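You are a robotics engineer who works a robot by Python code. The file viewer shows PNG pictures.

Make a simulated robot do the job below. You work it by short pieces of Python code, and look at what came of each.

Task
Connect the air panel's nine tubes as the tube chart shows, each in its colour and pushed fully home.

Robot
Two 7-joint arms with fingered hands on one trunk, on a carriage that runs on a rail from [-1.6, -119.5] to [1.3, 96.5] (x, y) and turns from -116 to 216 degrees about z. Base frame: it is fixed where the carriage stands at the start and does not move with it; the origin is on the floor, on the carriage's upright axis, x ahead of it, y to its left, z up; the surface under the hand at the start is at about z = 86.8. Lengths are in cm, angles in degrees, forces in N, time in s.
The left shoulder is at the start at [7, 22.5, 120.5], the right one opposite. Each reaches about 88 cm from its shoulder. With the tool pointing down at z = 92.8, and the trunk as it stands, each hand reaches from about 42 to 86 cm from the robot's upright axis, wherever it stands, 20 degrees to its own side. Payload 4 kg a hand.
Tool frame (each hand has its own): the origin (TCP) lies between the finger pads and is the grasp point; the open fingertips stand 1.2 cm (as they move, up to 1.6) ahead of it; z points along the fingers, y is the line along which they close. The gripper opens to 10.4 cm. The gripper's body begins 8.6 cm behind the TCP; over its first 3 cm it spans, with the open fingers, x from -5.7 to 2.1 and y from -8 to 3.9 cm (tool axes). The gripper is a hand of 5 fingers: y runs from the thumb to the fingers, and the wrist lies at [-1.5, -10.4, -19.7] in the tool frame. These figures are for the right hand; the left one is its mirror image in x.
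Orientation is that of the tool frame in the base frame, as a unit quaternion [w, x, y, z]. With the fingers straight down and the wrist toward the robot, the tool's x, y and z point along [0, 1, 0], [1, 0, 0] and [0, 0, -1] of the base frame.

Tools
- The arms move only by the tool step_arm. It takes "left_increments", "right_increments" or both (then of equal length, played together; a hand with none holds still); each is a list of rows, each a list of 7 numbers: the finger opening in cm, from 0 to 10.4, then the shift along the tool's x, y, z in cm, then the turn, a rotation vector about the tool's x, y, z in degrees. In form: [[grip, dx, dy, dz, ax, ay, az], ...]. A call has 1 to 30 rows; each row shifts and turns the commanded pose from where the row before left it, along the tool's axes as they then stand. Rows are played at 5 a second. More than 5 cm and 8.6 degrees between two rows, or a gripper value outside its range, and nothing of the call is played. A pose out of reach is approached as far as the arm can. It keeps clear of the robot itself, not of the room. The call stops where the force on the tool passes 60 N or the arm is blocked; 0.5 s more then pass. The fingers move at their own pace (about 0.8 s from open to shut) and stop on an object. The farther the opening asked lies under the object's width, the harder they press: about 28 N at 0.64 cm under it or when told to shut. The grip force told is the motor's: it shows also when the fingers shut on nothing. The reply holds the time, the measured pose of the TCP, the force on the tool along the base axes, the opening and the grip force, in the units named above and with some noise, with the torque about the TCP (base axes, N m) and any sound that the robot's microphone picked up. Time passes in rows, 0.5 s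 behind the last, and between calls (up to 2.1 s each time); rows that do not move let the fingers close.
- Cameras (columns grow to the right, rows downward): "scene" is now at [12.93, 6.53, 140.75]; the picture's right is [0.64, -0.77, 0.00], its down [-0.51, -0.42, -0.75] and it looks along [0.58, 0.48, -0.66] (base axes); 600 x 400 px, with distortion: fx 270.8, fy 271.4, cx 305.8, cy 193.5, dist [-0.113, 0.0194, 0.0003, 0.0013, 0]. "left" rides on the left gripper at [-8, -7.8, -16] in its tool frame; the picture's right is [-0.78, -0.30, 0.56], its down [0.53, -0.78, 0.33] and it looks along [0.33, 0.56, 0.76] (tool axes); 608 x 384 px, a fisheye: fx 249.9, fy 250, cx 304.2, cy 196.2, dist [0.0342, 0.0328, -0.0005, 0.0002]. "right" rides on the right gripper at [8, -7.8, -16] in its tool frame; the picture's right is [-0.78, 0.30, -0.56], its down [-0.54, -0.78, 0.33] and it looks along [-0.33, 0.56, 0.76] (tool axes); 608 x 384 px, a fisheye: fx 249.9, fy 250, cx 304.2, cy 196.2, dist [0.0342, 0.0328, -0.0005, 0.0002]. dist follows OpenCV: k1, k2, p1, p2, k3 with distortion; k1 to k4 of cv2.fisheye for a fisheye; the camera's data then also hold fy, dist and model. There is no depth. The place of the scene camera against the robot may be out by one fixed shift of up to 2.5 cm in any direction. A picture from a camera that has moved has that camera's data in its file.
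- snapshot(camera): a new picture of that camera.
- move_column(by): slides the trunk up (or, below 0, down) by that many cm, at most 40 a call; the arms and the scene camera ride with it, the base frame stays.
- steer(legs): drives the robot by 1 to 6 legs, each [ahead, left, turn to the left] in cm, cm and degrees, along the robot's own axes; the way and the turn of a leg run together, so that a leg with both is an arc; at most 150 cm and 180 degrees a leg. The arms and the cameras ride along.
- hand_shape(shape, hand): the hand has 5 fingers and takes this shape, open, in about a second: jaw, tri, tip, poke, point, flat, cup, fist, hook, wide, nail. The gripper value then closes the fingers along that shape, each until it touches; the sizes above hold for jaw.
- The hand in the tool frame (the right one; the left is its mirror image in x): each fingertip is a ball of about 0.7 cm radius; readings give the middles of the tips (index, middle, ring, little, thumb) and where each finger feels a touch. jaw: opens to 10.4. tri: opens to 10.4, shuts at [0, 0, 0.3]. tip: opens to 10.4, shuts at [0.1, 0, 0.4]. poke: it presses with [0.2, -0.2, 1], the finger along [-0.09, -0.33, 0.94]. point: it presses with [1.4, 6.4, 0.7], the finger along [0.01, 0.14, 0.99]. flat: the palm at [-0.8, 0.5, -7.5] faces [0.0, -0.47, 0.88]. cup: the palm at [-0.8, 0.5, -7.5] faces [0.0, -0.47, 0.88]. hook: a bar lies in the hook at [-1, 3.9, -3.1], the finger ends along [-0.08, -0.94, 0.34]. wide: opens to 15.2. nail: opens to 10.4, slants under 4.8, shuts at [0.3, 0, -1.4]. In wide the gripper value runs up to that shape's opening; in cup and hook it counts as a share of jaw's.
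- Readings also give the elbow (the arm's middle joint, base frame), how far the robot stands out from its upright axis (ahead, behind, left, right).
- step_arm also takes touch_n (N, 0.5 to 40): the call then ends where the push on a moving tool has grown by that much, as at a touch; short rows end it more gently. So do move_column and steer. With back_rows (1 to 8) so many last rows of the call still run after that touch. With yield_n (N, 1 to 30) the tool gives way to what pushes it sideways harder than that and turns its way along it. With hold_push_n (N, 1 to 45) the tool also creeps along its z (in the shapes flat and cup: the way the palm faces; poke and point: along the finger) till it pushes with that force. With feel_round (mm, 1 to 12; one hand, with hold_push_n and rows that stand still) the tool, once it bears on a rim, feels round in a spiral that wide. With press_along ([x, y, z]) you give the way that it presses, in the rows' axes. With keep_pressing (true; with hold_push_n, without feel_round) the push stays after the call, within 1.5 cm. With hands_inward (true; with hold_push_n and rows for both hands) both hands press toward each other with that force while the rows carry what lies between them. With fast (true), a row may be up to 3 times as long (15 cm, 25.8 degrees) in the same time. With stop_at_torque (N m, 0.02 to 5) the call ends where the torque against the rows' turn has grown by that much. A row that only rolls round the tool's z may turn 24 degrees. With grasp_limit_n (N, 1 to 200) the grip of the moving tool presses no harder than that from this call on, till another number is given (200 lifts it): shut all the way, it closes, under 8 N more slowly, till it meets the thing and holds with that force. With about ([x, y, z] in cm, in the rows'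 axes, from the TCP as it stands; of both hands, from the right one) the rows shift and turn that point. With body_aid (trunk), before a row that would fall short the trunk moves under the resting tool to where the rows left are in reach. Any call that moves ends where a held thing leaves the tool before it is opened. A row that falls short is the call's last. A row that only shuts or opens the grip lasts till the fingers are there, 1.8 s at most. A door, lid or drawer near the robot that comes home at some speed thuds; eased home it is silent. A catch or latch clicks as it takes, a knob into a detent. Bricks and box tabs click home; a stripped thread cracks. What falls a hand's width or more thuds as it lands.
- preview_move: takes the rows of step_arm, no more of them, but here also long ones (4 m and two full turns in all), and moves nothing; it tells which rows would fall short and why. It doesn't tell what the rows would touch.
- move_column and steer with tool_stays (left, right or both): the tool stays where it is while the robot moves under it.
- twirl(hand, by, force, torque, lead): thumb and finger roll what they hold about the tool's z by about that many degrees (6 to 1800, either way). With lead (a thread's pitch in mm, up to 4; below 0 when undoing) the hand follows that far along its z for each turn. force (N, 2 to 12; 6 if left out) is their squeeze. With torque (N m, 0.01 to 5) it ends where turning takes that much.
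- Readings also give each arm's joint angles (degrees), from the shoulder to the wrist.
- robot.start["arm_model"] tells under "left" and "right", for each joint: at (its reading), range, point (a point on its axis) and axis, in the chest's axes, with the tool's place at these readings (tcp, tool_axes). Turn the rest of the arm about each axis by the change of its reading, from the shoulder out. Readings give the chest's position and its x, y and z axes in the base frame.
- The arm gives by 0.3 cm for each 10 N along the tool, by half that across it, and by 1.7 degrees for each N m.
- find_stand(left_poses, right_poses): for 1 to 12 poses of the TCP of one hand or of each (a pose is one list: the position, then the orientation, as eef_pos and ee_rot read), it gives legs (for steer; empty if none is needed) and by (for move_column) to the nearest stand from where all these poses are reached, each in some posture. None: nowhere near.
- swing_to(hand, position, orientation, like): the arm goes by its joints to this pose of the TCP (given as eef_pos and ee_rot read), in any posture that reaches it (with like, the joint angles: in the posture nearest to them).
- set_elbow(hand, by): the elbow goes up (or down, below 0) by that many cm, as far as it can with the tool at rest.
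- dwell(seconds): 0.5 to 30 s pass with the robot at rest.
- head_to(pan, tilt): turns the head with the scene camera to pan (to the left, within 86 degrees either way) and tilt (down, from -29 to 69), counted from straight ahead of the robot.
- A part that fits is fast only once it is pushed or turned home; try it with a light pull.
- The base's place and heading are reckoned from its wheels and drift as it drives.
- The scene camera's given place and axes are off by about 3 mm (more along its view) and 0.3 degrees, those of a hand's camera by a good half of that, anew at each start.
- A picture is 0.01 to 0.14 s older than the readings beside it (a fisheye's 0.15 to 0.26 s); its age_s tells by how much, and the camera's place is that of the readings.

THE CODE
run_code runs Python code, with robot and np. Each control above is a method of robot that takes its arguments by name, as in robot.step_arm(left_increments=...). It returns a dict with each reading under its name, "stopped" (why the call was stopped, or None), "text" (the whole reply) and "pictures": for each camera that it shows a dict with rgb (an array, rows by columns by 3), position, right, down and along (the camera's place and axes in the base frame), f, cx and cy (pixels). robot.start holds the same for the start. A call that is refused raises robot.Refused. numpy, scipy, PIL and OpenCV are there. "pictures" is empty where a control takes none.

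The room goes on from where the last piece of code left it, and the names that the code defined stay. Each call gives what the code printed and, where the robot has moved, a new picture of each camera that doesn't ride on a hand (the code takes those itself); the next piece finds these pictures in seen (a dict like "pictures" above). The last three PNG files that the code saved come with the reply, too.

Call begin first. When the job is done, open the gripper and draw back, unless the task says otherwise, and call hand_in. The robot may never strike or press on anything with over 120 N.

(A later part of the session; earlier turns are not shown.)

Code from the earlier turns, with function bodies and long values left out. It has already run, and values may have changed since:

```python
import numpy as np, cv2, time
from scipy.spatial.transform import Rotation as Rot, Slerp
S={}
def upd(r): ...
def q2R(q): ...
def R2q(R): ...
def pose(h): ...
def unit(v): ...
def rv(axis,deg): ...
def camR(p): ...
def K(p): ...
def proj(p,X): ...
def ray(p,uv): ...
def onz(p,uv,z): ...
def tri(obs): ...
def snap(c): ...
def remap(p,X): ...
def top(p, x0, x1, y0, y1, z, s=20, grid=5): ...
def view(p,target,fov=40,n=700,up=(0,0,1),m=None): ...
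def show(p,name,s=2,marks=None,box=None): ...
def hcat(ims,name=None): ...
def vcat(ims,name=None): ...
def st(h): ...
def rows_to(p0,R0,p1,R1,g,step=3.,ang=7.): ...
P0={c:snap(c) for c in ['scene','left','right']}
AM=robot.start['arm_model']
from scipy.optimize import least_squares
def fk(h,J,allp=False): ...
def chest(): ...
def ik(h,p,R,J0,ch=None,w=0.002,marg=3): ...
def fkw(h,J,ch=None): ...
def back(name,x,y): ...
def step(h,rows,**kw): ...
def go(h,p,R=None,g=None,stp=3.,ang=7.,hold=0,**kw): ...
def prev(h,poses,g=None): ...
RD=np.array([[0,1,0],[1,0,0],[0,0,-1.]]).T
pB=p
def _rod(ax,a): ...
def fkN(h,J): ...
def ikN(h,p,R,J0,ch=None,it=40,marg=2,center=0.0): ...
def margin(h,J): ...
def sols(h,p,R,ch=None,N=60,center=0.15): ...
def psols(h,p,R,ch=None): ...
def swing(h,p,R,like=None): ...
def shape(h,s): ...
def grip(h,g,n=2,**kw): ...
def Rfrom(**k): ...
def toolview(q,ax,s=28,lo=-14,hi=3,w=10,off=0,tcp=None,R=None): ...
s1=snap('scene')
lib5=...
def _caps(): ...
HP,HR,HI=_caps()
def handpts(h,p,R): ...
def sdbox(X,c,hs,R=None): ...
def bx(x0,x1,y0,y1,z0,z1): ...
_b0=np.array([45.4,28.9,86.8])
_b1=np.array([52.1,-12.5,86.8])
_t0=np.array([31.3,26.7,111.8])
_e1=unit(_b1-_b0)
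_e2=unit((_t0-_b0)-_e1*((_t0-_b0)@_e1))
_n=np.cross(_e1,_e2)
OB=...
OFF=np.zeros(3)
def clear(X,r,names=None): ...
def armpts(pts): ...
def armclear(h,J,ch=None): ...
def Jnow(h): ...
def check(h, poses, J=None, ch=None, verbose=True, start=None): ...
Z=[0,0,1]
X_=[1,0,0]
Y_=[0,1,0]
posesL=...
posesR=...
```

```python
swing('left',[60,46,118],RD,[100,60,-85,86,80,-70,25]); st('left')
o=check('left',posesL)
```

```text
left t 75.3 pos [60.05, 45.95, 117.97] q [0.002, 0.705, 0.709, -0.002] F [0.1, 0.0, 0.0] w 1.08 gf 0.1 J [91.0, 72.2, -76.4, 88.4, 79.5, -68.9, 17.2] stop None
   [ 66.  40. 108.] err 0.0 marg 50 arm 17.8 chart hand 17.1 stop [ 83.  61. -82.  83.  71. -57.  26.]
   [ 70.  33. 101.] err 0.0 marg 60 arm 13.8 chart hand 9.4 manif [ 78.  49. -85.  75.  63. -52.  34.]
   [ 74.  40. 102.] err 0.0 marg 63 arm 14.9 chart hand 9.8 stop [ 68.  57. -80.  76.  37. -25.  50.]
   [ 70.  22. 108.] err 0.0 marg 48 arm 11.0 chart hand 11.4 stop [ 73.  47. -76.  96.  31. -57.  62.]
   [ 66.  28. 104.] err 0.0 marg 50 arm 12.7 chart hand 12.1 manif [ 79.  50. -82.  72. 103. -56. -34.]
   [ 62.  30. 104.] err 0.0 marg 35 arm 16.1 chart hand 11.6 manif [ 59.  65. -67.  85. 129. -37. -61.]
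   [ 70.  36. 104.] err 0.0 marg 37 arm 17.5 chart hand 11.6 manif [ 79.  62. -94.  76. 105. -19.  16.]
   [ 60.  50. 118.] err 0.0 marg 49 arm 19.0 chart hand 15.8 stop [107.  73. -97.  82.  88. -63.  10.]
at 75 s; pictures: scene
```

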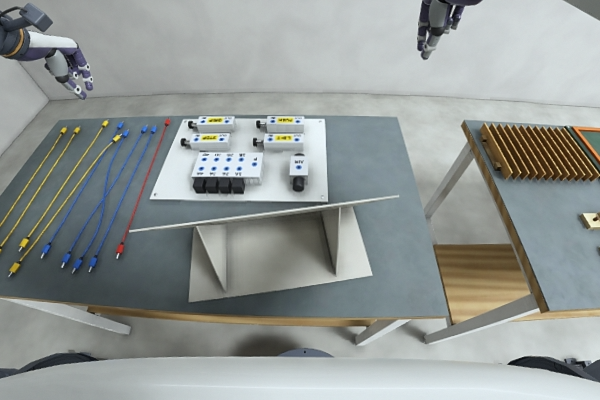

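```python
def settle(s=0.5): upd(robot.dwell(seconds=s))
BV=[]
for p_,R_ in posesL:
    go('left',p_,R_); settle(); q=snap('left'); q['cam']='left'; BV.append(q); print(np.round(q['tcp'],1),armclear('left',Jnow('left')))
posesR[3]=([68,0,106],rv(Z,30)@RD)
for p_,R_ in posesR:
    go('right',p_,R_); settle(); q=snap('right'); q['cam']='right'; BV.append(q); print(np.round(q['tcp'],1),armclear('right',Jnow('right')))
ims=[show(q,None,0.8) for q in BV]
vcat([hcat(ims[i:i+3]) for i in range(0,14,3)],'a')
show(BV[4],'b',3,box=(200,0,608,384))
```

```text
[ 65.7  40.1 107.9] (17.334967601647467, 'chart')
[ 70.  33. 101.] (13.384605096548285, 'chart')
[ 74.1  40.2 101.9] (14.992431076593615, 'chart')
[ 70.1  21.8 108.2] (10.797144525461894, 'chart')
[ 66.  28. 104.] (13.628271943008254, 'chart')
[ 62.1  29.8 103.7] (17.249519467009684, 'chart')
[ 69.9  36.2 104.2] (16.996510450918603, 'chart')
[ 60.  50. 118.] (21.07792169778502, 'chart')
[ 69.9  -2.2 112. ] (16.996403592521084, 'chart')
[ 70.2   0.  103.9] (9.763753944354647, 'chart')
[ 75.7  10.1 108. ] (8.907810477177271, 'chart')
[ 68.3  -0.3 106.1] (14.030204161804596, 'chart')
[ 69.9   0.1 105.9] (8.217209641633234, 'chart')
[ 62.  -21.8 123.9] (27.139675460683634, 'chart')
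at 107 s; pictures: scene, a.png, b.png
```

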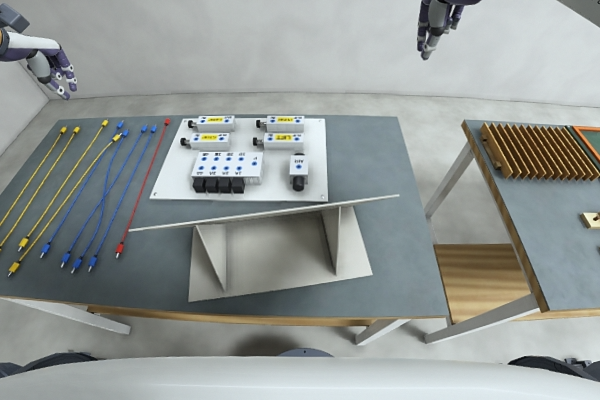

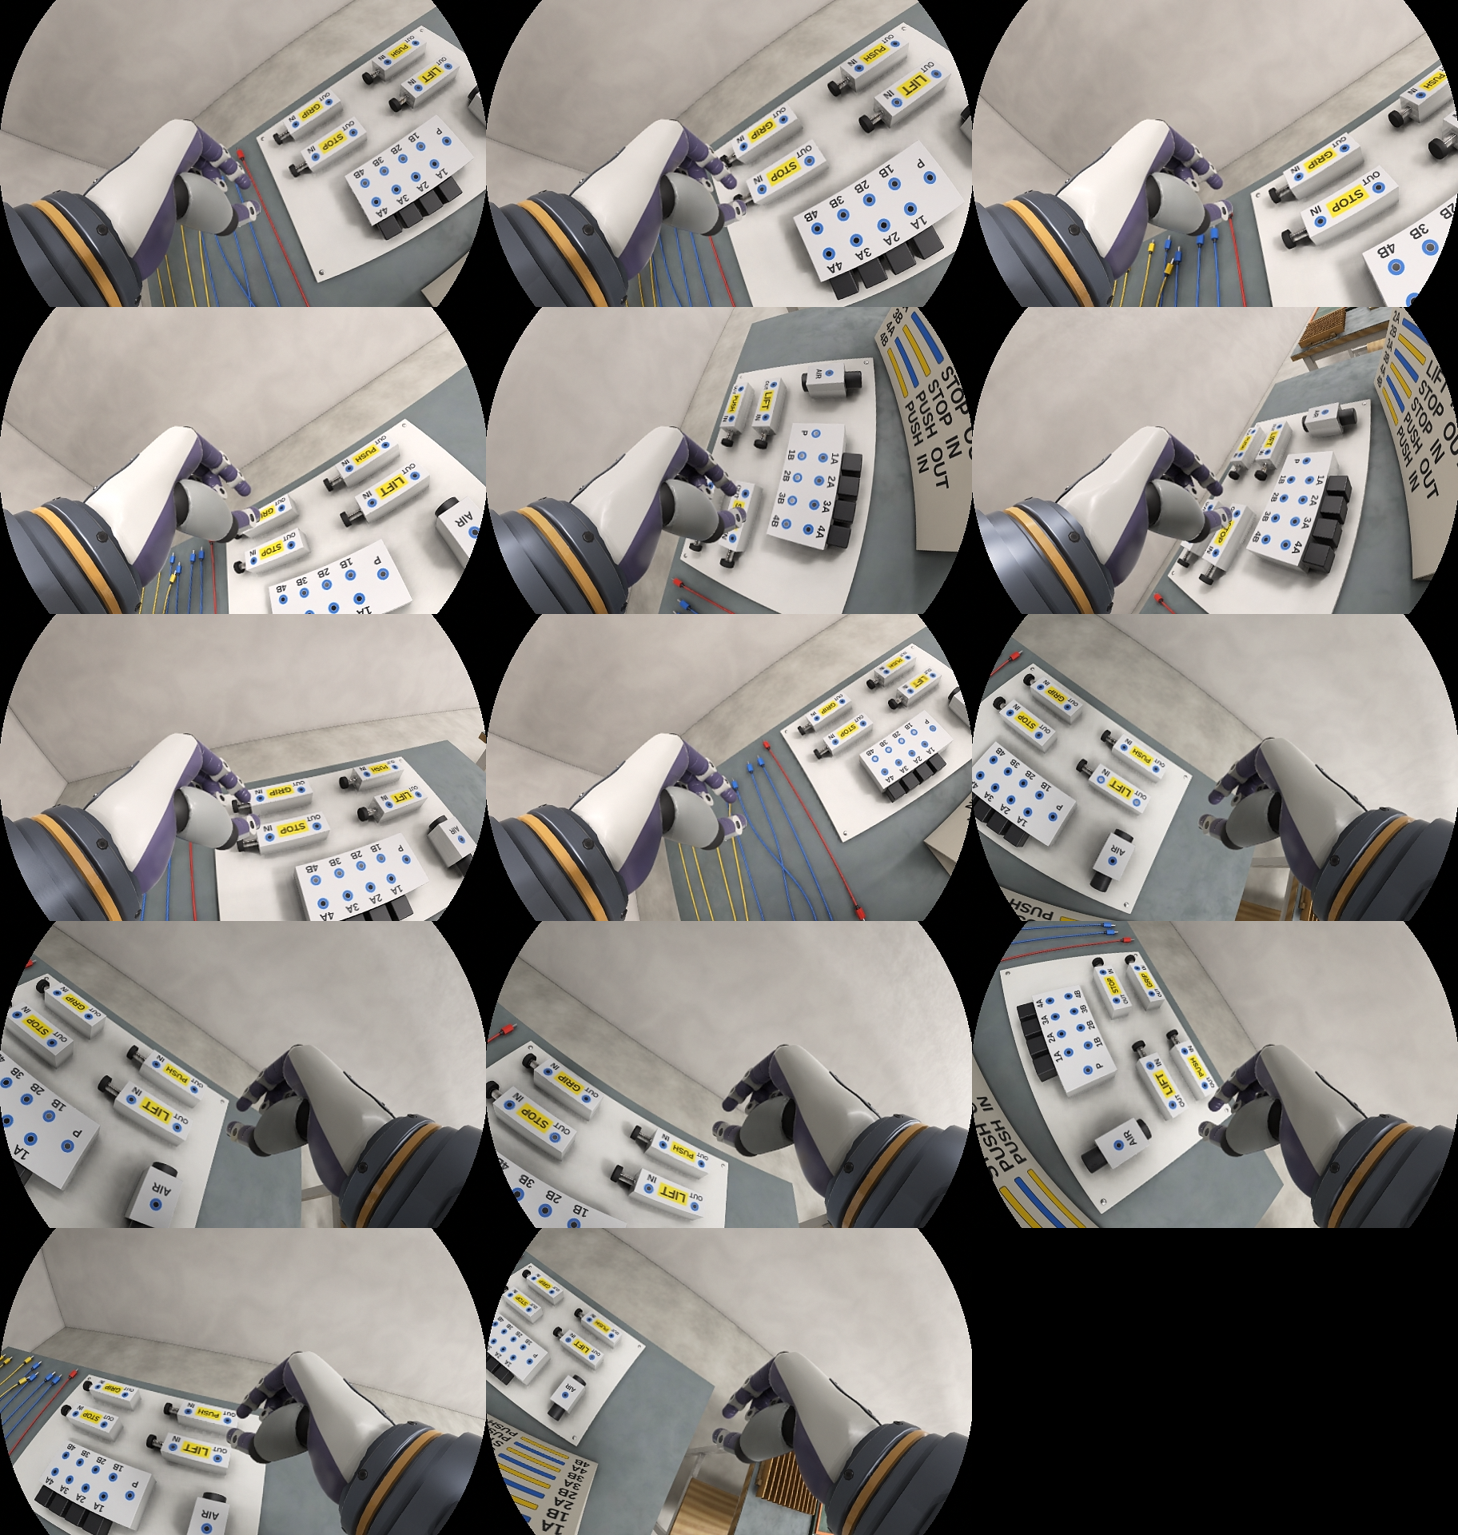

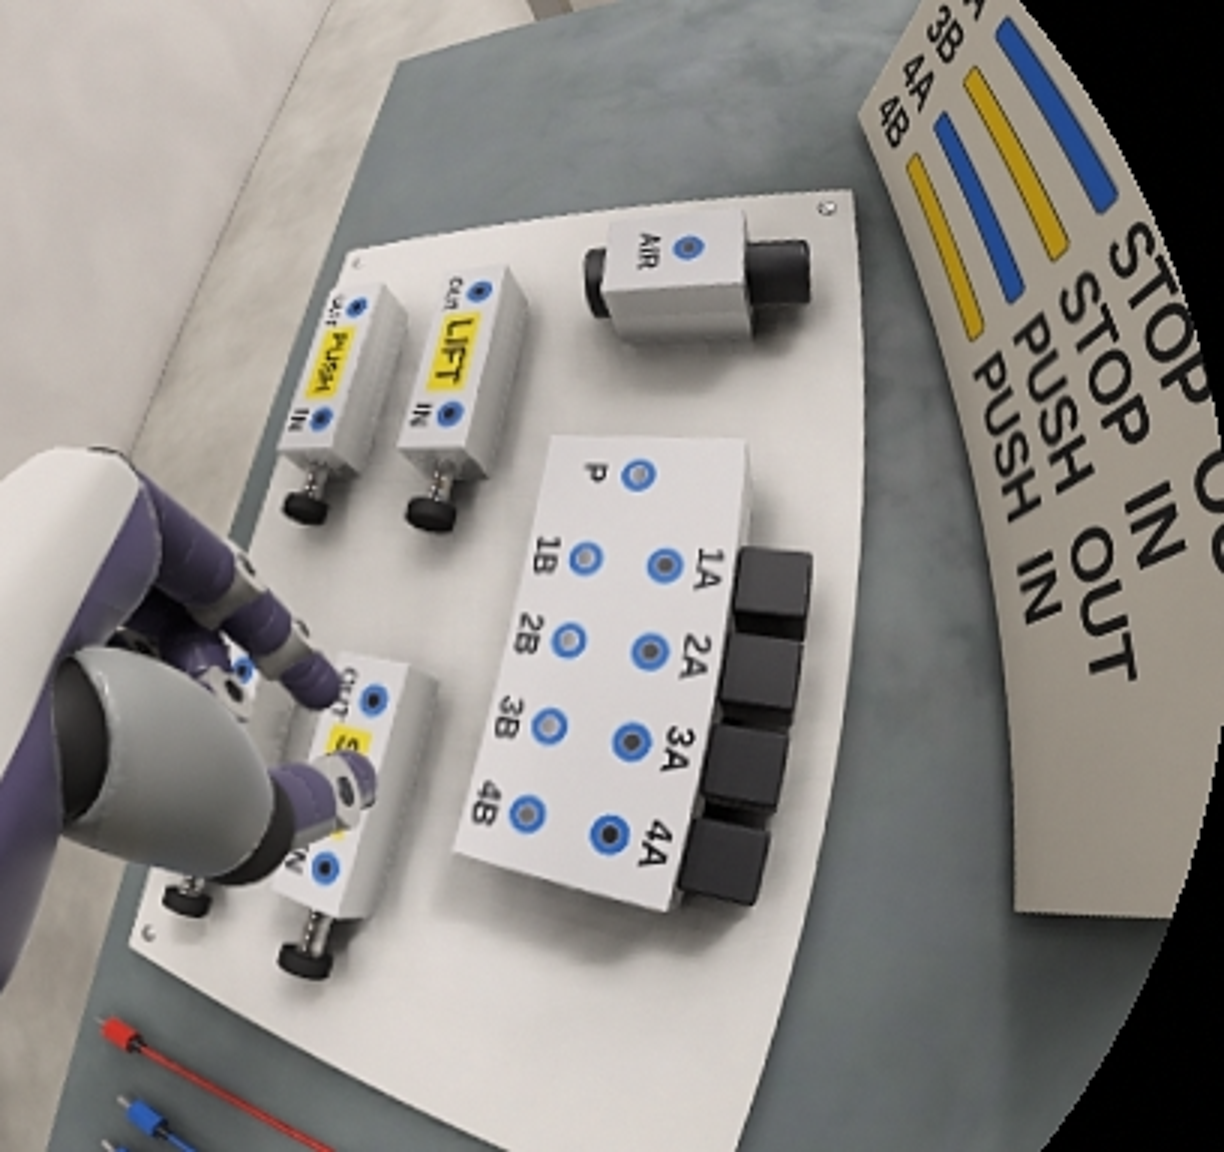

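```python
lib6=r'''
def patch(p,c,w=1.6,s=25,ax=((-1,0,0),(0,-1,0))):
    t=(np.arange(int(2*w*s)+1)/s-w)
    X=np.array(c)+t[:,None,None]*np.array(ax[0])+t[None,:,None]*np.array(ax[1])
    return remap(p,X),X
def findring(p,c,w=1.6):
    uv=proj(p,c); H,W=p['rgb'].shape[:2]
    if not(8<uv[0]<W-8 and 8<uv[1]<H-8): return None
    if (np.array(c)-p['position'])@p['along']<=0: return None
    im,X=patch(p,c,w); im=im.astype(np.float32); s=25
    b=(im[...,2]-im[...,0])/(im.sum(-1)/3+20)
    t=np.arange(-24,25)/s; r=np.hypot(*np.meshgrid(t,t))
    T=(np.clip((0.70-r)/0.12+.5,0,1)*np.clip((r-0.36)/0.15+.5,0,1)).astype(np.float32)
    m=cv2.matchTemplate(b,T,cv2.TM_CCOEFF_NORMED); _,mx,_,(j,i)=cv2.minMaxLoc(m)
    if mx<0.72 or i in(0,m.shape[0]-1) or j in(0,m.shape[1]-1): return None
    if (b[i:i+49,j:j+49]*T).sum()/T.sum()<0.3: return None
    if (im[i:i+49,j:j+49].sum(-1)[(r>0.85)&(r<0.97)]<250).mean()>0.2: return None
    di=(m[i-1,j]-m[i+1,j])/(2*(m[i-1,j]+m[i+1,j]-2*m[i,j])); dj=(m[i,j-1]-m[i,j+1])/(2*(m[i,j-1]+m[i,j+1]-2*m[i,j]))
    Xc=X[i+24,j+24]+np.array([-di,-dj,0])/s
    return proj(p,Xc),Xc,mx
def adj(p,d):
    # camera moved by d[:3] and turned by d[3:] (degrees) in its own axes
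    C=camR(p); q=dict(p); q['position']=np.array(p['position'])+C.T@d[:3]
    C2=Rot.from_rotvec(np.radians(d[3:6])).as_matrix().T@C
    q['right'],q['down'],q['along']=C2; return q
'''
open('lib6.py','w').write(lib6); exec(lib6)
PORT={'AIR':(61.3,1.7,91.45),'P':(62.9,14.0,90.8),'STOPIN':(73.6,33.5,90.4),'STOPOUT':(73.4,25.5,90.4),'GRIPIN':(81.8,33.4,90.4),'GRIPOUT':(81.7,25.3,90.4),'LIFTIN':(73.1,10.6,90.4),'LIFTOUT':(72.9,2.6,90.4),'PUSHIN':(81.3,10.5,90.4),'PUSHOUT':(81.2,2.5,90.4)}
for i in range(4):
    PORT[f'{i+1}A']=(61.25+.05*i,18+3.6*i,90.8); PORT[f'{i+1}B']=(64.75+.05*i,17.95+3.6*i,90.8)
PORT={k:np.array(v) for k,v in PORT.items()}; names=list(PORT)
s1['cam']='scene'; pB['cam']='left'
for c in P0: P0[c]['cam']=c
views=BV+[P0['left'],P0['right'],pB,s1,P0['scene']]
CAL={c:np.zeros(6) for c in('left','right','scene')}
for rep in range(2):
    obs=[]
    for i,q in enumerate(views):
        for k,n in enumerate(names):
            f=findring(adj(q,CAL[q['cam']]),PORT[n])
            if f: obs.append((i,k,f[0]))
    ov=np.array([o[0] for o in obs]); ok=np.array([o[1] for o in obs]); ouv=np.array([o[2] for o in obs])
    cams=['left','right','scene']; nv=len(views)
    def res(x):
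        Pp=x[:54].reshape(18,3); cal=x[54:72].reshape(3,6); dv=x[72:].reshape(nv,6); out=[]
        for i,q in enumerate(views):
            m=ov==i
            if m.any(): out.append(((proj(adj(q,cal[cams.index(q['cam'])]+dv[i]),Pp[ok[m]])-ouv[m])/0.2).ravel())
        return np.concatenate(out+[(cal/np.array([[.2]*3+[.2]*3]*2+[[1.5]*3+[.3]*3])).ravel(),(dv/np.array([.04]*3+[.08]*3)).ravel()])
    s=least_squares(res,np.r_[np.array([PORT[n] for n in names]).ravel(),np.zeros(18+6*nv)],loss='soft_l1')
    x=s.x
    for k,n in enumerate(names): PORT[n]=x[3*k:3*k+3]
    for k,c in enumerate(cams): CAL[c]=x[54+6*k:60+6*k]
    print(len(obs),'rms px',0.2*np.sqrt(np.mean(s.fun[:2*len(obs)]**2)))
for k,n in enumerate(names): print(n,PORT[n],(ok==k).sum())
print(CAL); print(x[72:].reshape(nv,6))
```

```text
203 rms px 0.04226675177843331
204 rms px 0.041375843627871396
AIR [61.3   1.71 91.14] 9
P [62.77 14.1  90.74] 13
STOPIN [73.35 33.59 90.32] 13
STOPOUT [73.24 25.56 90.32] 15
GRIPIN [81.69 33.49 90.29] 6
GRIPOUT [81.55 25.46 90.32] 8
LIFTIN [73.03 10.57 90.33] 12
LIFTOUT [72.92  2.56 90.33] 12
PUSHIN [81.34 10.48 90.32] 8
PUSHOUT [81.23  2.46 90.31] 8
1A [61.11 18.12 90.74] 13
1B [64.53 18.08 90.74] 13
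2A [61.16 21.72 90.74] 12
2B [64.58 21.68 90.74] 14
3A [61.21 25.32 90.73] 11
3B [64.63 25.28 90.73] 13
4A [61.26 28.92 90.72] 11
4B [64.68 28.88 90.72] 13
{'left': array([ 0.17,  0.03,  0.3 , -0.2 ,  0.2 , -0.04]), 'right': array([-0.09, -0.21, -0.25, -0.03, -0.07, -0.11]), 'scene': array([ 0., -0.,  0., -0., -0., -0.])}
[[ 0.01  0.    0.09 -0.1  -0.03 -0.  ]
 [-0.04  0.08 -0.11  0.04 -0.02  0.04]
 [ 0.   -0.03 -0.01  0.03  0.02 -0.06]
 [ 0.02  0.01 -0.01 -0.06  0.01 -0.02]
 [ 0.05 -0.03  0.02  0.    0.07  0.03]
 [-0.01 -0.01  0.02  0.02 -0.04 -0.01]
 [-0.07 -0.02  0.01  0.   -0.06 -0.07]
 [ 0.   -0.    0.01  0.01 -0.01  0.01]
 [-0.   -0.   -0.03  0.01 -0.08 -0.03]
 [-0.03 -0.04  0.01  0.02 -0.    0.01]
 [ 0.   -0.03  0.01  0.03  0.02  0.02]
 [-0.03  0.03  0.   -0.   -0.08 -0.19]
 [ 0.01  0.02  0.   -0.06  0.06  0.03]
 [ 0.   -0.   -0.01  0.03 -0.02  0.01]
 [ 0.01 -0.01 -0.01  0.04  0.08  0.  ]
 [ 0.04  0.01 -0.   -0.04  0.08  0.01]
 [ 0.    0.03 -0.01 -0.06  0.03  0.07]
 [ 0.    0.    0.    0.    0.    0.  ]
 [ 0.    0.    0.    0.    0.    0.  ]]
at 107 s; pictures: none, as the robot has not moved
```

```python
lib7=r'''
Z=np.array([0,0,1.]);X_=np.array([1.,0,0]);Y_=np.array([0,1.,0])
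def az(d): return np.array([np.cos(np.radians(d)),np.sin(np.radians(d)),0])
def Rg(h,a,u,al=40):
    a=unit(a); u=unit(np.array(u)-a*(np.array(u)@a)); c,s=np.cos(np.radians(al)),np.sin(np.radians(al))
    z=c*a-s*u; x=(-s*a-c*u)*(1 if h=='right' else -1); return np.array([x,np.cross(z,x),z]).T
def cs(c):
    p=snap(c); q=adj(p,CAL[c]); q['cam']=c; return q
def stand(y0,psi,zc): return np.array([0.0134*y0,y0,zc]),rv(Z,psi)
def ikM(h,pl,Rl,J,it=30,marg=2,center=0.0):
    rg=np.array(AM[h]['range']); J=J.copy()
    for k in range(it):
        a,b,pts,axs=fkN(h,J)
        e=np.c_[pl-a,20*Rot.from_matrix(Rl@b.transpose(0,2,1)).as_rotvec()]
        Jc=np.concatenate([np.cross(axs,a[:,None]-pts),20*axs],2).transpose(0,2,1)
        Pi=Jc.transpose(0,2,1)@np.linalg.inv(Jc@Jc.transpose(0,2,1)+1.0*np.eye(6))
        d=np.einsum('nij,nj->ni',Pi,e)
        if center and k<it-5:
            u=(J-rg.mean(1))/(np.ptp(rg,axis=1)/2); gq=-center*u**5
            d=d+gq-np.einsum('nij,nj->ni',Pi@Jc,gq)
        mx=np.abs(d).max(1,keepdims=True); d=d*np.minimum(1,0.5/(mx+1e-9))
        J=np.clip(J+np.degrees(d),rg[:,0]+marg,rg[:,1]-marg)
    a,b,pts,axs=fkN(h,J)
    e=np.c_[pl-a,20*Rot.from_matrix(Rl@b.transpose(0,2,1)).as_rotvec()]
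    return J,np.linalg.norm(e,axis=1),pts
def interp(poses,dp=6,da=15):
    out=[poses[0]]
    for (p0,R0),(p,R) in zip(poses[:-1],poses[1:]):
        p0=np.array(p0,float);p=np.array(p,float); w=Rot.from_matrix(R0.T@R).as_rotvec()
        n=max(1,int(np.ceil(max(np.linalg.norm(p-p0)/dp,np.degrees(np.linalg.norm(w))/da))))
        out+=[(p0+(p-p0)*t,R0@Rot.from_rotvec(w*t).as_matrix()) for t in np.arange(1,n+1)/n]
    return out
def seeds(h):
    sg=1 if h=='left' else -1
    return np.array([[85,50,-80*1,80,j5*1,j6,j7] for j5,j6,j7 in[(70,-60,30),(70,-60,-70),(70,-60,110),(-110,60,-30),(-110,60,-120),(-110,60,80),(0,40,0),(0,-40,0)]],float)
def search(h,poses,ys,psis,zs,sd=None,top=6,pr=True):
    sd=seeds(h) if sd is None else np.array(sd,float).reshape(-1,7)
    L=[(y,p,z) for y in ys for p in psis for z in zs]; ns=len(sd)
    c=np.repeat([stand(*l)[0] for l in L],ns,0); C=np.repeat([stand(*l)[1] for l in L],ns,0); J=np.tile(sd,(len(L),1))
    idx=np.arange(len(J)); mm=np.full(len(J),99.); cl=np.full(len(J),99.); J0=None
    for k,(p,R) in enumerate(interp(poses)):
        pl=np.einsum('nji,nj->ni',C,np.array(p,float)-c); Rl=C.transpose(0,2,1)@R
        J,e,pts=ikM(h,pl,Rl,J,it=30 if k==0 else 7,center=0.15 if k==0 else 0.05)
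        if k==0:J0=J.copy()
        W=np.einsum('nij,nkj->nki',C,pts)+c[:,None]; t=np.linspace(0,1,6)[None,:,None]
        A=np.concatenate([W[:,1:2]+(W[:,3:4]-W[:,1:2])*t,W[:,3:4]+(W[:,5:6]-W[:,3:4])*t],1); r=np.r_[np.full(6,6.5),np.linspace(6,5,6)]
        for n in('table','chart','chartback'): cl=np.minimum(cl,(sdbox(A-OFF,*OB[n])-r).min(1))
        mm=np.minimum(mm,margin(h,J)); keep=(e<0.2)&(cl>1)
        J,c,C,idx,mm,cl,J0=J[keep],c[keep],C[keep],idx[keep],mm[keep],cl[keep],J0[keep]
        if not len(J):
            if pr: print('   none at',k)
            return []
    sc=np.minimum(mm,35)+2*np.minimum(cl,8); o=np.argsort(-sc); out=[(L[idx[i]//ns],mm[i],cl[i],J0[i],J[i]) for i in o]
    if pr:
        for l,m,k,a,b in out[:top]: print('  ',l,'marg %.0f clr %.1f'%(m,k),np.round(a),np.round(b))
    return out
'''
open('lib7.py','w').write(lib7); exec(lib7)
ims=[]
for pan in (85,-85):
    upd(robot.head_to(pan=pan,tilt=25)); q=snap('scene'); ims.append(show(q,None,1.2))
hcat(ims,'a')
print(onz(P0['scene'],(260,103),0))
ys=range(-30,97,12); ps=range(-75,76,15); zs=(120,130,140)
t=time.time()
for y in (53,75,89):
    print('right near pick',y); R1=Rg('right',-X_,Z); R2=Rg('right',-Z,-X_)
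    search('right',[([34,y,88],R1),([36,y,100],R1),([50,y-5,105],R2)],ys,ps,zs,top=4)
print('right manifold'); search('right',[([62,45,105],R2),([64.6,18,105],R2),([64.6,18,92],R2),([61,29,92],R2)],ys,ps,zs)
print(time.time()-t)
```

```text
[233.82 265.16   0.  ]
right near pick 53
   (90, 75, 140) marg 29 clr 10.0 [ -11.   73. -112.   82.  -40.   28.  -84.] [ -31.   82. -115.  112.  -13.  -73.  -58.]
   (90, 75, 140) marg 29 clr 10.0 [ -11.   73. -112.   82.  -40.   28.  -84.] [ -31.   82. -115.  112.  -13.  -73.  -58.]
   (90, 75, 140) marg 29 clr 10.0 [  -8.   73. -116.   82.  -37.   27.  -86.] [ -32.   82. -114.  112.  -13.  -73.  -58.]
   (90, 75, 140) marg 28 clr 10.0 [  -7.   72. -117.   82.  -36.   27.  -86.] [ -32.   82. -114.  112.  -13.  -73.  -58.]
right near pick 75
   (54, 45, 140) marg 10 clr 10.0 [  58.   10. -107.   43.  -63.  101.  -31.] [  91.   17. -130.  101.  -97.  103.   55.]
   (66, 30, 140) marg 9 clr 10.0 [  59.   10. -111.   56.  -69.  100.  -30.] [  91.   15. -131.  110. -105.  104.   54.]
   (54, 45, 130) marg 8 clr 10.0 [  70.   19. -109.   66.  -54.  100.  -19.] [ 107.   18. -130.  109.  -86.  105.   52.]
   (54, 45, 140) marg 8 clr 10.0 [  57.   10. -103.   43.  -66.  103.  -30.] [  89.   18. -127.  101.  -99.  106.   54.]
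right near pick 89
   (54, 75, 140) marg 9 clr 10.2 [  57.   30. -104.   40.  -50.   97.  -32.] [  89.   43. -126.   98.  -95.  106.   56.]
   (66, 60, 140) marg 8 clr 10.2 [  58.   29. -106.   59.  -58.   93.  -26.] [  88.   36. -127.  109.  -99.  107.   61.]
   (78, 30, 140) marg 8 clr 10.2 [  59.    7. -111.   51.  -68.  102.  -31.] [  92.   11. -131.  107. -103.  103.   53.]
   (66, 45, 140) marg 8 clr 10.2 [  57.    5. -106.   34.  -63.  104.  -34.] [  91.   14. -129.   97.  -95.  103.   53.]
right manifold
   (90, 15, 140) marg 24 clr 6.3 [-12.  53.   4. 106.   1. -79. 134.] [-12.  48.   9.  69.  -1. -41. 128.]
   (78, 45, 140) marg 19 clr 8.4 [  26.  107.  -89.  122.   20.  -72. -151.] [  29.   90. -122.   87.    2.  -50. -122.]
   (90, 0, 130) marg 28 clr 2.7 [ 52.  64. -61. 106.  21. -86. 144.] [ 35.  67. -57.  79.  16. -52. 144.]
   (90, 30, 130) marg 17 clr 8.4 [  -7.  126.  -55.  120.   27.  -51. -155.] [   5.  102.  -81.   86.    3.  -35. -145.]
   (90, 15, 130) marg 26 clr 2.8 [-13.  64.  12. 115.  14. -89. 133.] [-23.  56.  20.  85.  10. -53. 125.]
   (78, -15, 140) marg 28 clr 2.2 [ 28.   7. -31.  87. -27. -84. 116.] [ 26.  14. -20.  63. -24. -52. 118.]
5.073800563812256
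at 112 s; pictures: scene, a.png
```

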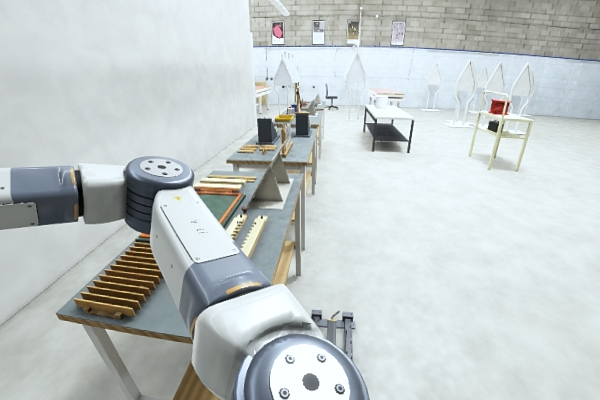

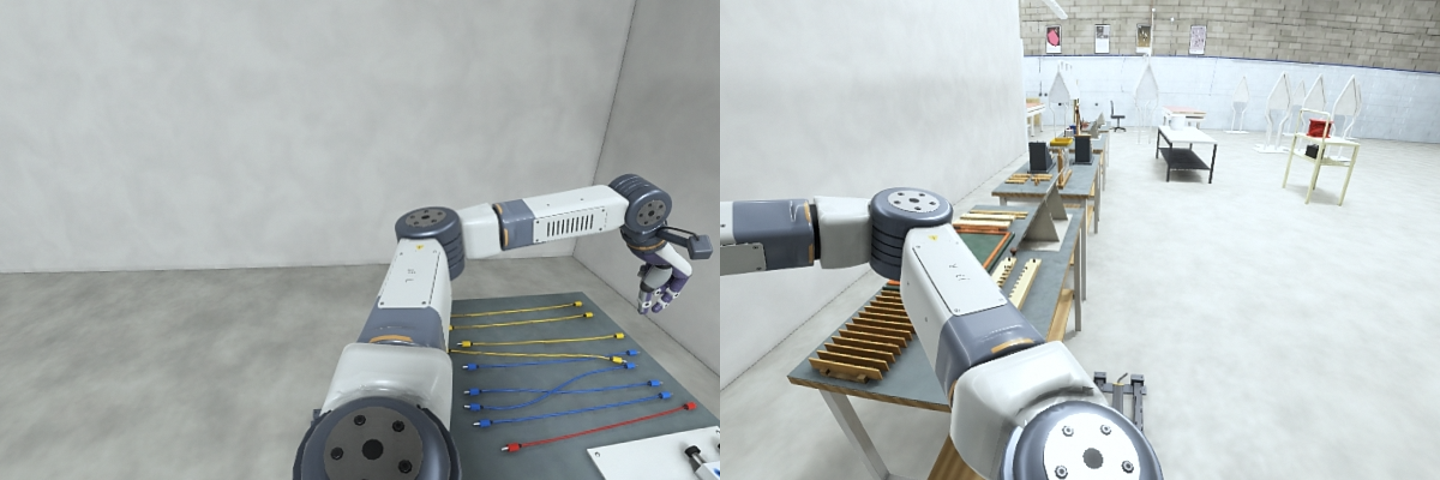

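```python
ys=range(-40,97,10); ps=range(-75,76,15); zs=(118,128,140)
for y in (53,75,89):
    print('left near pick',y); R1=Rg('left',-X_,Z); R2=Rg('left',-Z,az(170))
    search('left',[([34,y,88],R1),([36,y,100],R1),([50,y-5,105],R2)],ys,ps,zs,top=3)
for ph in (180,165,150,90):
    R2=Rg('left',-Z,az(ph)); print('left manifold',ph); search('left',[([62,45,105],R2),([64.6,18,105],R2),([64.6,18,92],R2),([61,18,92],R2),([61,29,92],R2)],ys,ps,zs,top=3)
for a_ in (0,50):
  for h in ('left','right'):
    print(h,'far pick',a_); R1=Rg(h,az(a_),Z); search(h,[([80,58,88],R1),([78,56,102],R1)],ys,ps,zs,top=3)
for ph in (60,90,120):
    R2=Rg('left',-Z,az(ph)); print('left cyl',ph); search('left',[([78,50,105],R2),([82,25,105],R2),([82,25,92],R2),([73,25,92],R2),([82,33,92],R2)],ys,ps,zs,top=3)
for ph in (-60,-90,-120):
    R2=Rg('right',-Z,az(ph)); print('right cyl',ph); search('right',[([81,10,105],R2),([81,10,92],R2),([73,10,92],R2),([81,2,92],R2)],ys,ps,zs,top=3)
```

```text
left near pick 53
   (0, -60, 140) marg 31 clr 10.0 [ -11.   71. -115.   61.  -37.   36. -100.] [ -26.   92. -113.  107.  -24.  -74.  -74.]
   (0, -60, 140) marg 30 clr 10.0 [ -10.   71. -117.   61.  -36.   36. -101.] [ -27.   92. -112.  107.  -24.  -74.  -74.]
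   (0, -60, 140) marg 28 clr 10.0 [  -9.   71. -118.   61.  -35.   35. -101.] [ -29.   92. -110.  107.  -24.  -74.  -74.]
left near pick 75
   (10, -45, 140) marg 31 clr 10.0 [  -9.   69. -106.   36.  -48.   49. -109.] [ -31.   99. -100.   94.  -33.  -61.  -77.]
   (10, -45, 140) marg 27 clr 10.0 [  -8.   68. -109.   36.  -47.   49. -110.] [-35.  99. -97.  94. -33. -62. -76.]
   (10, -45, 140) marg 26 clr 10.0 [  -8.   68. -109.   36.  -46.   49. -110.] [-36.  99. -96.  94. -33. -62. -76.]
left near pick 89
   (50, -75, 140) marg 21 clr 10.0 [ -12.   71. -115.   78.  -31.   27.  -92.] [ -27.   86. -112.  122.  -13.  -84.  -71.]
   (50, -75, 140) marg 21 clr 10.0 [ -11.   71. -117.   78.  -30.   27.  -93.] [ -29.   86. -111.  122.  -13.  -84.  -71.]
   (50, -75, 140) marg 21 clr 10.0 [ -10.   71. -118.   78.  -29.   27.  -94.] [ -29.   86. -110.  122.  -13.  -84.  -71.]
left manifold 180
   (0, 15, 128) marg 21 clr 1.9 [  97.   39. -116.   91. -140.   73.  -22.] [  85.   16. -123.   85. -143.   80.    1.]
   (0, 15, 128) marg 20 clr 1.6 [  94.   40. -112.   91. -142.   74.  -24.] [  84.   16. -121.   85. -144.   81.   -1.]
   (20, -75, 140) marg 17 clr 2.7 [  34.  117. -129.  122.   15.  -61. -121.] [  22.   86. -102.  110.   35.  -78. -120.]
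left manifold 165
   (10, 15, 118) marg 19 clr 1.2 [ 101.   39. -103.  101. -135.   78.  -36.] [  94.   14. -116.   97. -140.   83.   -9.]
   (20, 0, 128) marg 19 clr 1.4 [ 100.   44. -119.  113. -143.   85.  -11.] [  86.   13. -124.   94. -141.   88.    9.]
   (10, 15, 118) marg 19 clr 1.4 [ 104.   38. -107.  101. -134.   76.  -34.] [  96.   13. -117.   97. -139.   82.   -8.]
left manifold 150
   (20, 0, 118) marg 18 clr 1.0 [ 102.   56. -102.  118. -138.   79.  -38.] [  94.   26. -116.  109. -146.   85.   -9.]
   (20, 0, 118) marg 17 clr 1.0 [  97.   57.  -97.  118. -139.   81.  -40.] [  92.   27. -113.  109. -147.   87.  -11.]
   (30, -15, 118) marg 16 clr 1.0 [ 110.   62. -111.  128. -136.   92.  -24.] [  98.   27. -121.  112. -138.   93.    3.]
left manifold 90
   (0, -30, 140) marg 43 clr 9.1 [ -0.  98. -74.  62.  46.  54. 104.] [ 12.  83. -76.  76.  57.  30.  79.]
   (0, -30, 140) marg 43 clr 9.1 [  9.  98. -80.  62.  43.  53. 105.] [ 21.  84. -86.  76.  59.  31.  78.]
   (30, 0, 128) marg 36 clr 9.1 [ 71.  56. -79. 100.  74. -34.  60.] [ 58.  32. -82.  91.  35. -33.  89.]
left far pick 0
   (60, -60, 140) marg 45 clr 10.0 [  34.   75. -102.   68.  -74.  -35.  118.] [ 42.  96. -94.  97. -53. -24.  90.]
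   (80, -75, 128) marg 38 clr 10.0 [  52.   91. -103.   89.  -32.  -29.   80.] [ 51. 105. -82. 106.   9. -27.  36.]
   (60, -45, 118) marg 37 clr 10.0 [ 57.  85. -83.  96.  25. -13.   2.] [ 74.  90. -78. 107.  60. -32. -29.]
right far pick 0
   (20, 75, 140) marg 42 clr 10.0 [ 28.  50. -49.  44. -26. -13.  44.] [ 32.  75. -61.  81.   3. -30.  33.]
   (20, 75, 140) marg 42 clr 10.0 [ 38.  53. -76.  44. -32. -17.  70.] [ 52.  77. -86.  81.  -1. -30.  43.]
   (20, 75, 140) marg 42 clr 10.0 [ 36.  53. -71.  44. -32. -16.  66.] [ 48.  77. -82.  81.  -0. -30.  42.]
left far pick 50
   (30, -15, 118) marg 50 clr 10.0 [ 61.  57. -76.  82.  18. -45.  12.] [ 74.  62. -72.  94.  32. -60.   1.]
   (30, -15, 140) marg 41 clr 10.0 [ 51.  36. -89.  43. -15. -25.  52.] [ 63.  53. -92.  78.   7. -43.  32.]
   (30, -15, 140) marg 41 clr 10.0 [ 39.  33. -54.  43. -17. -22.  25.] [ 42.  50. -58.  78.   5. -44.  12.]
right far pick 50
   (30, 75, 128) marg 40 clr 8.7 [  54.   79. -107.   49.   27.   50.   -5.] [ 67. 100. -96.  75.  -6.  42.  22.]
   (30, 75, 128) marg 47 clr 8.5 [  49.   79. -100.   49.   24.   49.   -4.] [ 60. 100. -90.  75.  -3.  42.  20.]
   (30, 75, 128) marg 47 clr 8.2 [ 39.  79. -86.  49.  18.  49.  -1.] [ 45. 100. -79.  75.   3.  42.  15.]
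left cyl 60
   (30, -30, 118) marg 38 clr 14.3 [ 72.  72. -57.  48. 123. -77. -15.] [ 64.  50. -54.  40. 116. -61. -15.]
   (30, -30, 118) marg 37 clr 14.3 [ 70.  71. -53.  48. 121. -78. -14.] [ 63.  49. -51.  40. 113. -62. -15.]
   (30, -30, 118) marg 38 clr 14.3 [ 71.  71. -54.  48. 122. -77. -14.] [ 63.  49. -52.  40. 114. -61. -15.]
left cyl 90
   (60, -45, 128) marg 39 clr 14.4 [ 53.  81. -63.  96.  56. -33.  90.] [ 56.  44. -67.  58.  43. -28.  89.]
   (60, -45, 128) marg 39 clr 14.4 [ 67.  81. -79.  96.  56. -31.  92.] [ 63.  46. -80.  58.  44. -24.  98.]
   (60, -45, 128) marg 39 clr 14.4 [ 38.  79. -45.  96.  56. -36.  86.] [ 49.  41. -51.  58.  40. -32.  80.]
left cyl 120
   (60, -45, 118) marg 36 clr 13.8 [ 73.  76. -68. 106.  40. -74. 123.] [ 66.  43. -70.  73.  23. -66. 128.]
   (50, -30, 128) marg 35 clr 14.2 [ 47.  60. -47.  99.  28. -64. 112.] [ 52.  26. -55.  61.   9. -53. 116.]
   (50, -30, 128) marg 37 clr 14.3 [ 60.  64. -66.  99.  31. -60. 120.] [ 57.  29. -67.  61.  14. -52. 124.]
right cyl -60
   (-30, 75, 128) marg 36 clr 8.1 [ 35.  73. -27.  55. 100. -42.  21.] [  7.  69. -13.  50. 121. -33.  -4.]
   (-30, 60, 118) marg 34 clr 10.1 [ 83.  54. -71.  43. 101. -49.  24.] [ 63.  64. -67.  53. 114. -36.  13.]
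   (-30, 60, 118) marg 34 clr 9.9 [ 80.  53. -63.  43.  96. -51.  24.] [ 59.  63. -60.  53. 109. -38.  14.]
right cyl -90
   (10, 60, 140) marg 47 clr 14.3 [ 16. 100. -73.  82.  88.  16.  77.] [  5.  81. -76.  54.  74.  33.  92.]
   (-20, 45, 118) marg 59 clr 9.6 [ 80.  48. -69.  68.  56. -52.  83.] [ 65.  59. -72.  75.  52. -36.  89.]
   (-20, 45, 118) marg 59 clr 9.4 [ 75.  47. -61.  68.  52. -54.  81.] [ 59.  57. -63.  75.  50. -38.  85.]
right cyl -120
   (10, 75, 140) marg 36 clr 10.6 [  21.  110.  -97.   96.  -22.  -35. -136.] [   9.   87. -108.   72.  -37.  -44. -105.]
   (-30, 60, 118) marg 33 clr 7.1 [ 78.  48. -66.  67.  29. -78. 120.] [ 60.  60. -66.  79.  25. -68. 133.]
   (-20, 45, 118) marg 37 clr 5.8 [ 78.  40. -67.  71.  30. -76. 118.] [ 62.  51. -67.  81.  24. -66. 127.]
at 112 s; pictures: none, as the robot has not moved
```

```python
lib8=r'''
def base(): return np.array(S['robot x, y, heading'],float)
def drive(y0,psi,**kw):
    x,y,h=base(); dy=y0-y; legs=[]
    if abs(dy)>0.5:
        v=rv(Z,-h)@np.array([0.0134*dy,dy,0]); legs.append([float(v[0]),float(v[1]),0.])
    if abs(psi-h)>0.5: legs.append([0.,0.,float(psi-h)])
    if legs:
        r=upd(robot.steer(legs=legs,**kw))
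        if r['stopped']: print('STOP',r['stopped'])
    print('base',base(),'chest',S['chest position'])
def column(z,**kw):
    d=z-S['chest position'][2]
    if abs(d)>0.5:
        r=upd(robot.move_column(by=float(d),**kw))
        if r['stopped']: print('STOP',r['stopped'])
def park_pose(h):
    c,C=chest(); sg=1 if h=='left' else -1
    return c+C@np.array([48,sg*33,6.]), C@rv(Y_,-35)@RD
def lookat(X):
    c,C=chest(); d=C.T@(np.array(X,float)-c)-[8,0,25]
    pan=float(np.clip(np.degrees(np.arctan2(d[1],d[0])),-85,85)); tilt=float(np.clip(np.degrees(np.arctan2(-d[2],np.hypot(d[0],d[1]))),-28,68))
    upd(robot.head_to(pan=pan,tilt=tilt))
'''
open('lib8.py','w').write(lib8); exec(lib8)
check('right',[park_pose('right')]); go('right',*park_pose('right')); st('right')
R1=Rg('left',X_,Z); R2=Rg('left',-Z,az(90)); R15=Rg('left',unit([1,0,-1]),unit([1,0,1]))
o=search('left',[([80,55,105],rv(Z,-45)@RD),([84,48.5,95],R1),([86,48.5,88],R1),([80,50,108],R1),([75,55,115],R15),([70,55,115],R2),([62.8,14,105],R2),([62.8,14,92],R2)],range(20,97,8),range(-75,0,10),(118,126,134),top=10)
```

```text
[ 48.1 -33.  134.9] err 0.0 marg 9 arm 27.3 chartback hand 24.7 chart [ 115.   88.  -77.  135. -117.   67. -128.]
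right t 115.0 pos [48.05, -33.22, 134.83] q [0.212, 0.676, 0.672, 0.213] F [-0.4, 0.0, -1.2] w 1.14 gf 0.1 J [112.6, 88.2, -75.1, 134.7, -116.9, 67.5, -128.0] stop None
   (60, -35, 118) marg 34 clr 9.8 [ 103.   58. -100.   72.   93.  -57.    4.] [  84.   11. -102.   63.   39.  -48.  129.]
   (44, -25, 134) marg 33 clr 9.8 [ 84.  58. -97.  64. 104. -42. -20.] [ 58.  18. -89.  70.  12. -40. 126.]
   (44, -25, 134) marg 33 clr 9.8 [ 70.  57. -74.  64.  92. -49. -18.] [ 56.  18. -84.  70.  11. -41. 121.]
   (44, -25, 134) marg 33 clr 9.8 [ 69.  57. -72.  64.  90. -50. -18.] [ 55.  18. -83.  70.  11. -41. 121.]
   (44, -25, 134) marg 33 clr 9.8 [ 69.  57. -71.  64.  90. -50. -18.] [ 55.  18. -82.  70.  11. -41. 120.]
   (44, -25, 134) marg 33 clr 9.8 [ 66.  56. -65.  64.  87. -52. -18.] [ 53.  17. -80.  70.  11. -41. 118.]
   (68, -45, 118) marg 33 clr 9.8 [ 98.  65. -90.  76.  84. -62.  13.] [ 81.  12. -96.  54.  38. -49. 125.]
   (68, -45, 118) marg 33 clr 9.8 [ 89.  64. -77.  76.  79. -66.  12.] [ 78.  12. -89.  54.  34. -51. 121.]
   (44, -25, 126) marg 33 clr 9.8 [ 79.  59. -73.  67.  91. -58. -15.] [ 65.  22. -88.  80.  21. -48. 122.]
   (68, -45, 118) marg 33 clr 9.8 [ 87.  64. -74.  76.  78. -67.  12.] [ 77.  12. -87.  54.  33. -52. 120.]
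at 115 s; pictures: scene
```

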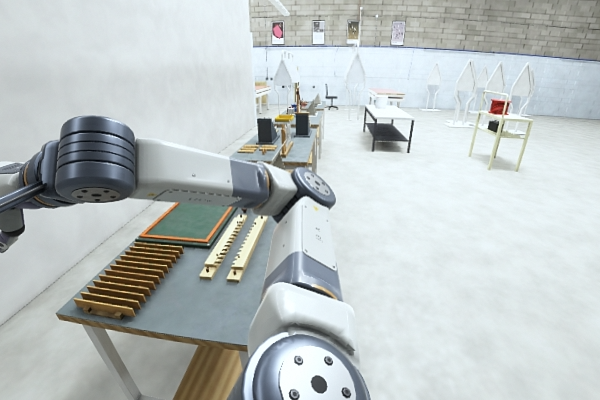

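```python
drive(48,-28); lookat([70,45,87]); st('left')
lib9=r'''
PT=np.zeros(3)  # dx,dy,yaw of the panel in the present base frame
def port(n,T=None):
    T=PT if T is None else T; c=np.array([70,18,0.])
    return rv(Z,T[2])@(PORT[n]-c)+c+[T[0],T[1],0]
USED=set()
def locate(qs,w=2.2,pr=True,upd_=True):
    global PT
    T=PT.copy()
    for rep in range(2):
        A=[];B=[];N=[]
        for q in qs:
            for n in PORT:
                if n in USED: continue
                f=findring(q,port(n,T),w if rep==0 else 1.3)
                if f: A.append(n);B.append(f[1]);N.append(1/np.linalg.norm(f[1]-q['position']))
        if len(A)<2: print('few rings',A); return None
        B=np.array(B); N=np.array(N)/np.mean(N)
        s=least_squares(lambda t:np.r_[((np.array([port(n,t) for n in A])-B)[:,:2]*N[:,None]).ravel(),0.05*(t[2]-PT[2])],T,loss='soft_l1',f_scale=0.05); T=s.x
    if pr: print('panel',T,len(A),'rms %.3f'%np.sqrt(np.mean(s.fun**2)))
    if upd_: PT=T; OFF[:2]=T[:2]
    return T
'''
open('lib9.py','w').write(lib9); exec(lib9)
Rv=rv(Z,-30)@RD
check('left',[([80,62,106],Rv)])
go('left',[80,62,106],Rv); settle(); q1=cs('left'); locate([q1]); show(q1,'a',marks=[port(n) for n in PORT])
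```

```text
base [  0.99  49.02 -27.7 ] chest [0.64, 49.2, 128.88]
left t 121.8 pos [76.97, 65.42, 117.88] q [-0.003, 0.855, 0.519, 0.0] F [0.8, -0.3, -1.3] w 1.08 gf 0.0 J [96.0, 73.3, -82.5, 82.6, 83.6, -67.2, 10.1] stop None
   [ 80.  62. 106.] err 0.0 marg 54 arm 33.9 table hand 18.1 table [ 84.  67. -87.  76.  84. -50.   8.]
panel [-0.02  0.03 -0.03] 5 rms 0.026
at 124 s; pictures: scene, a.png
```

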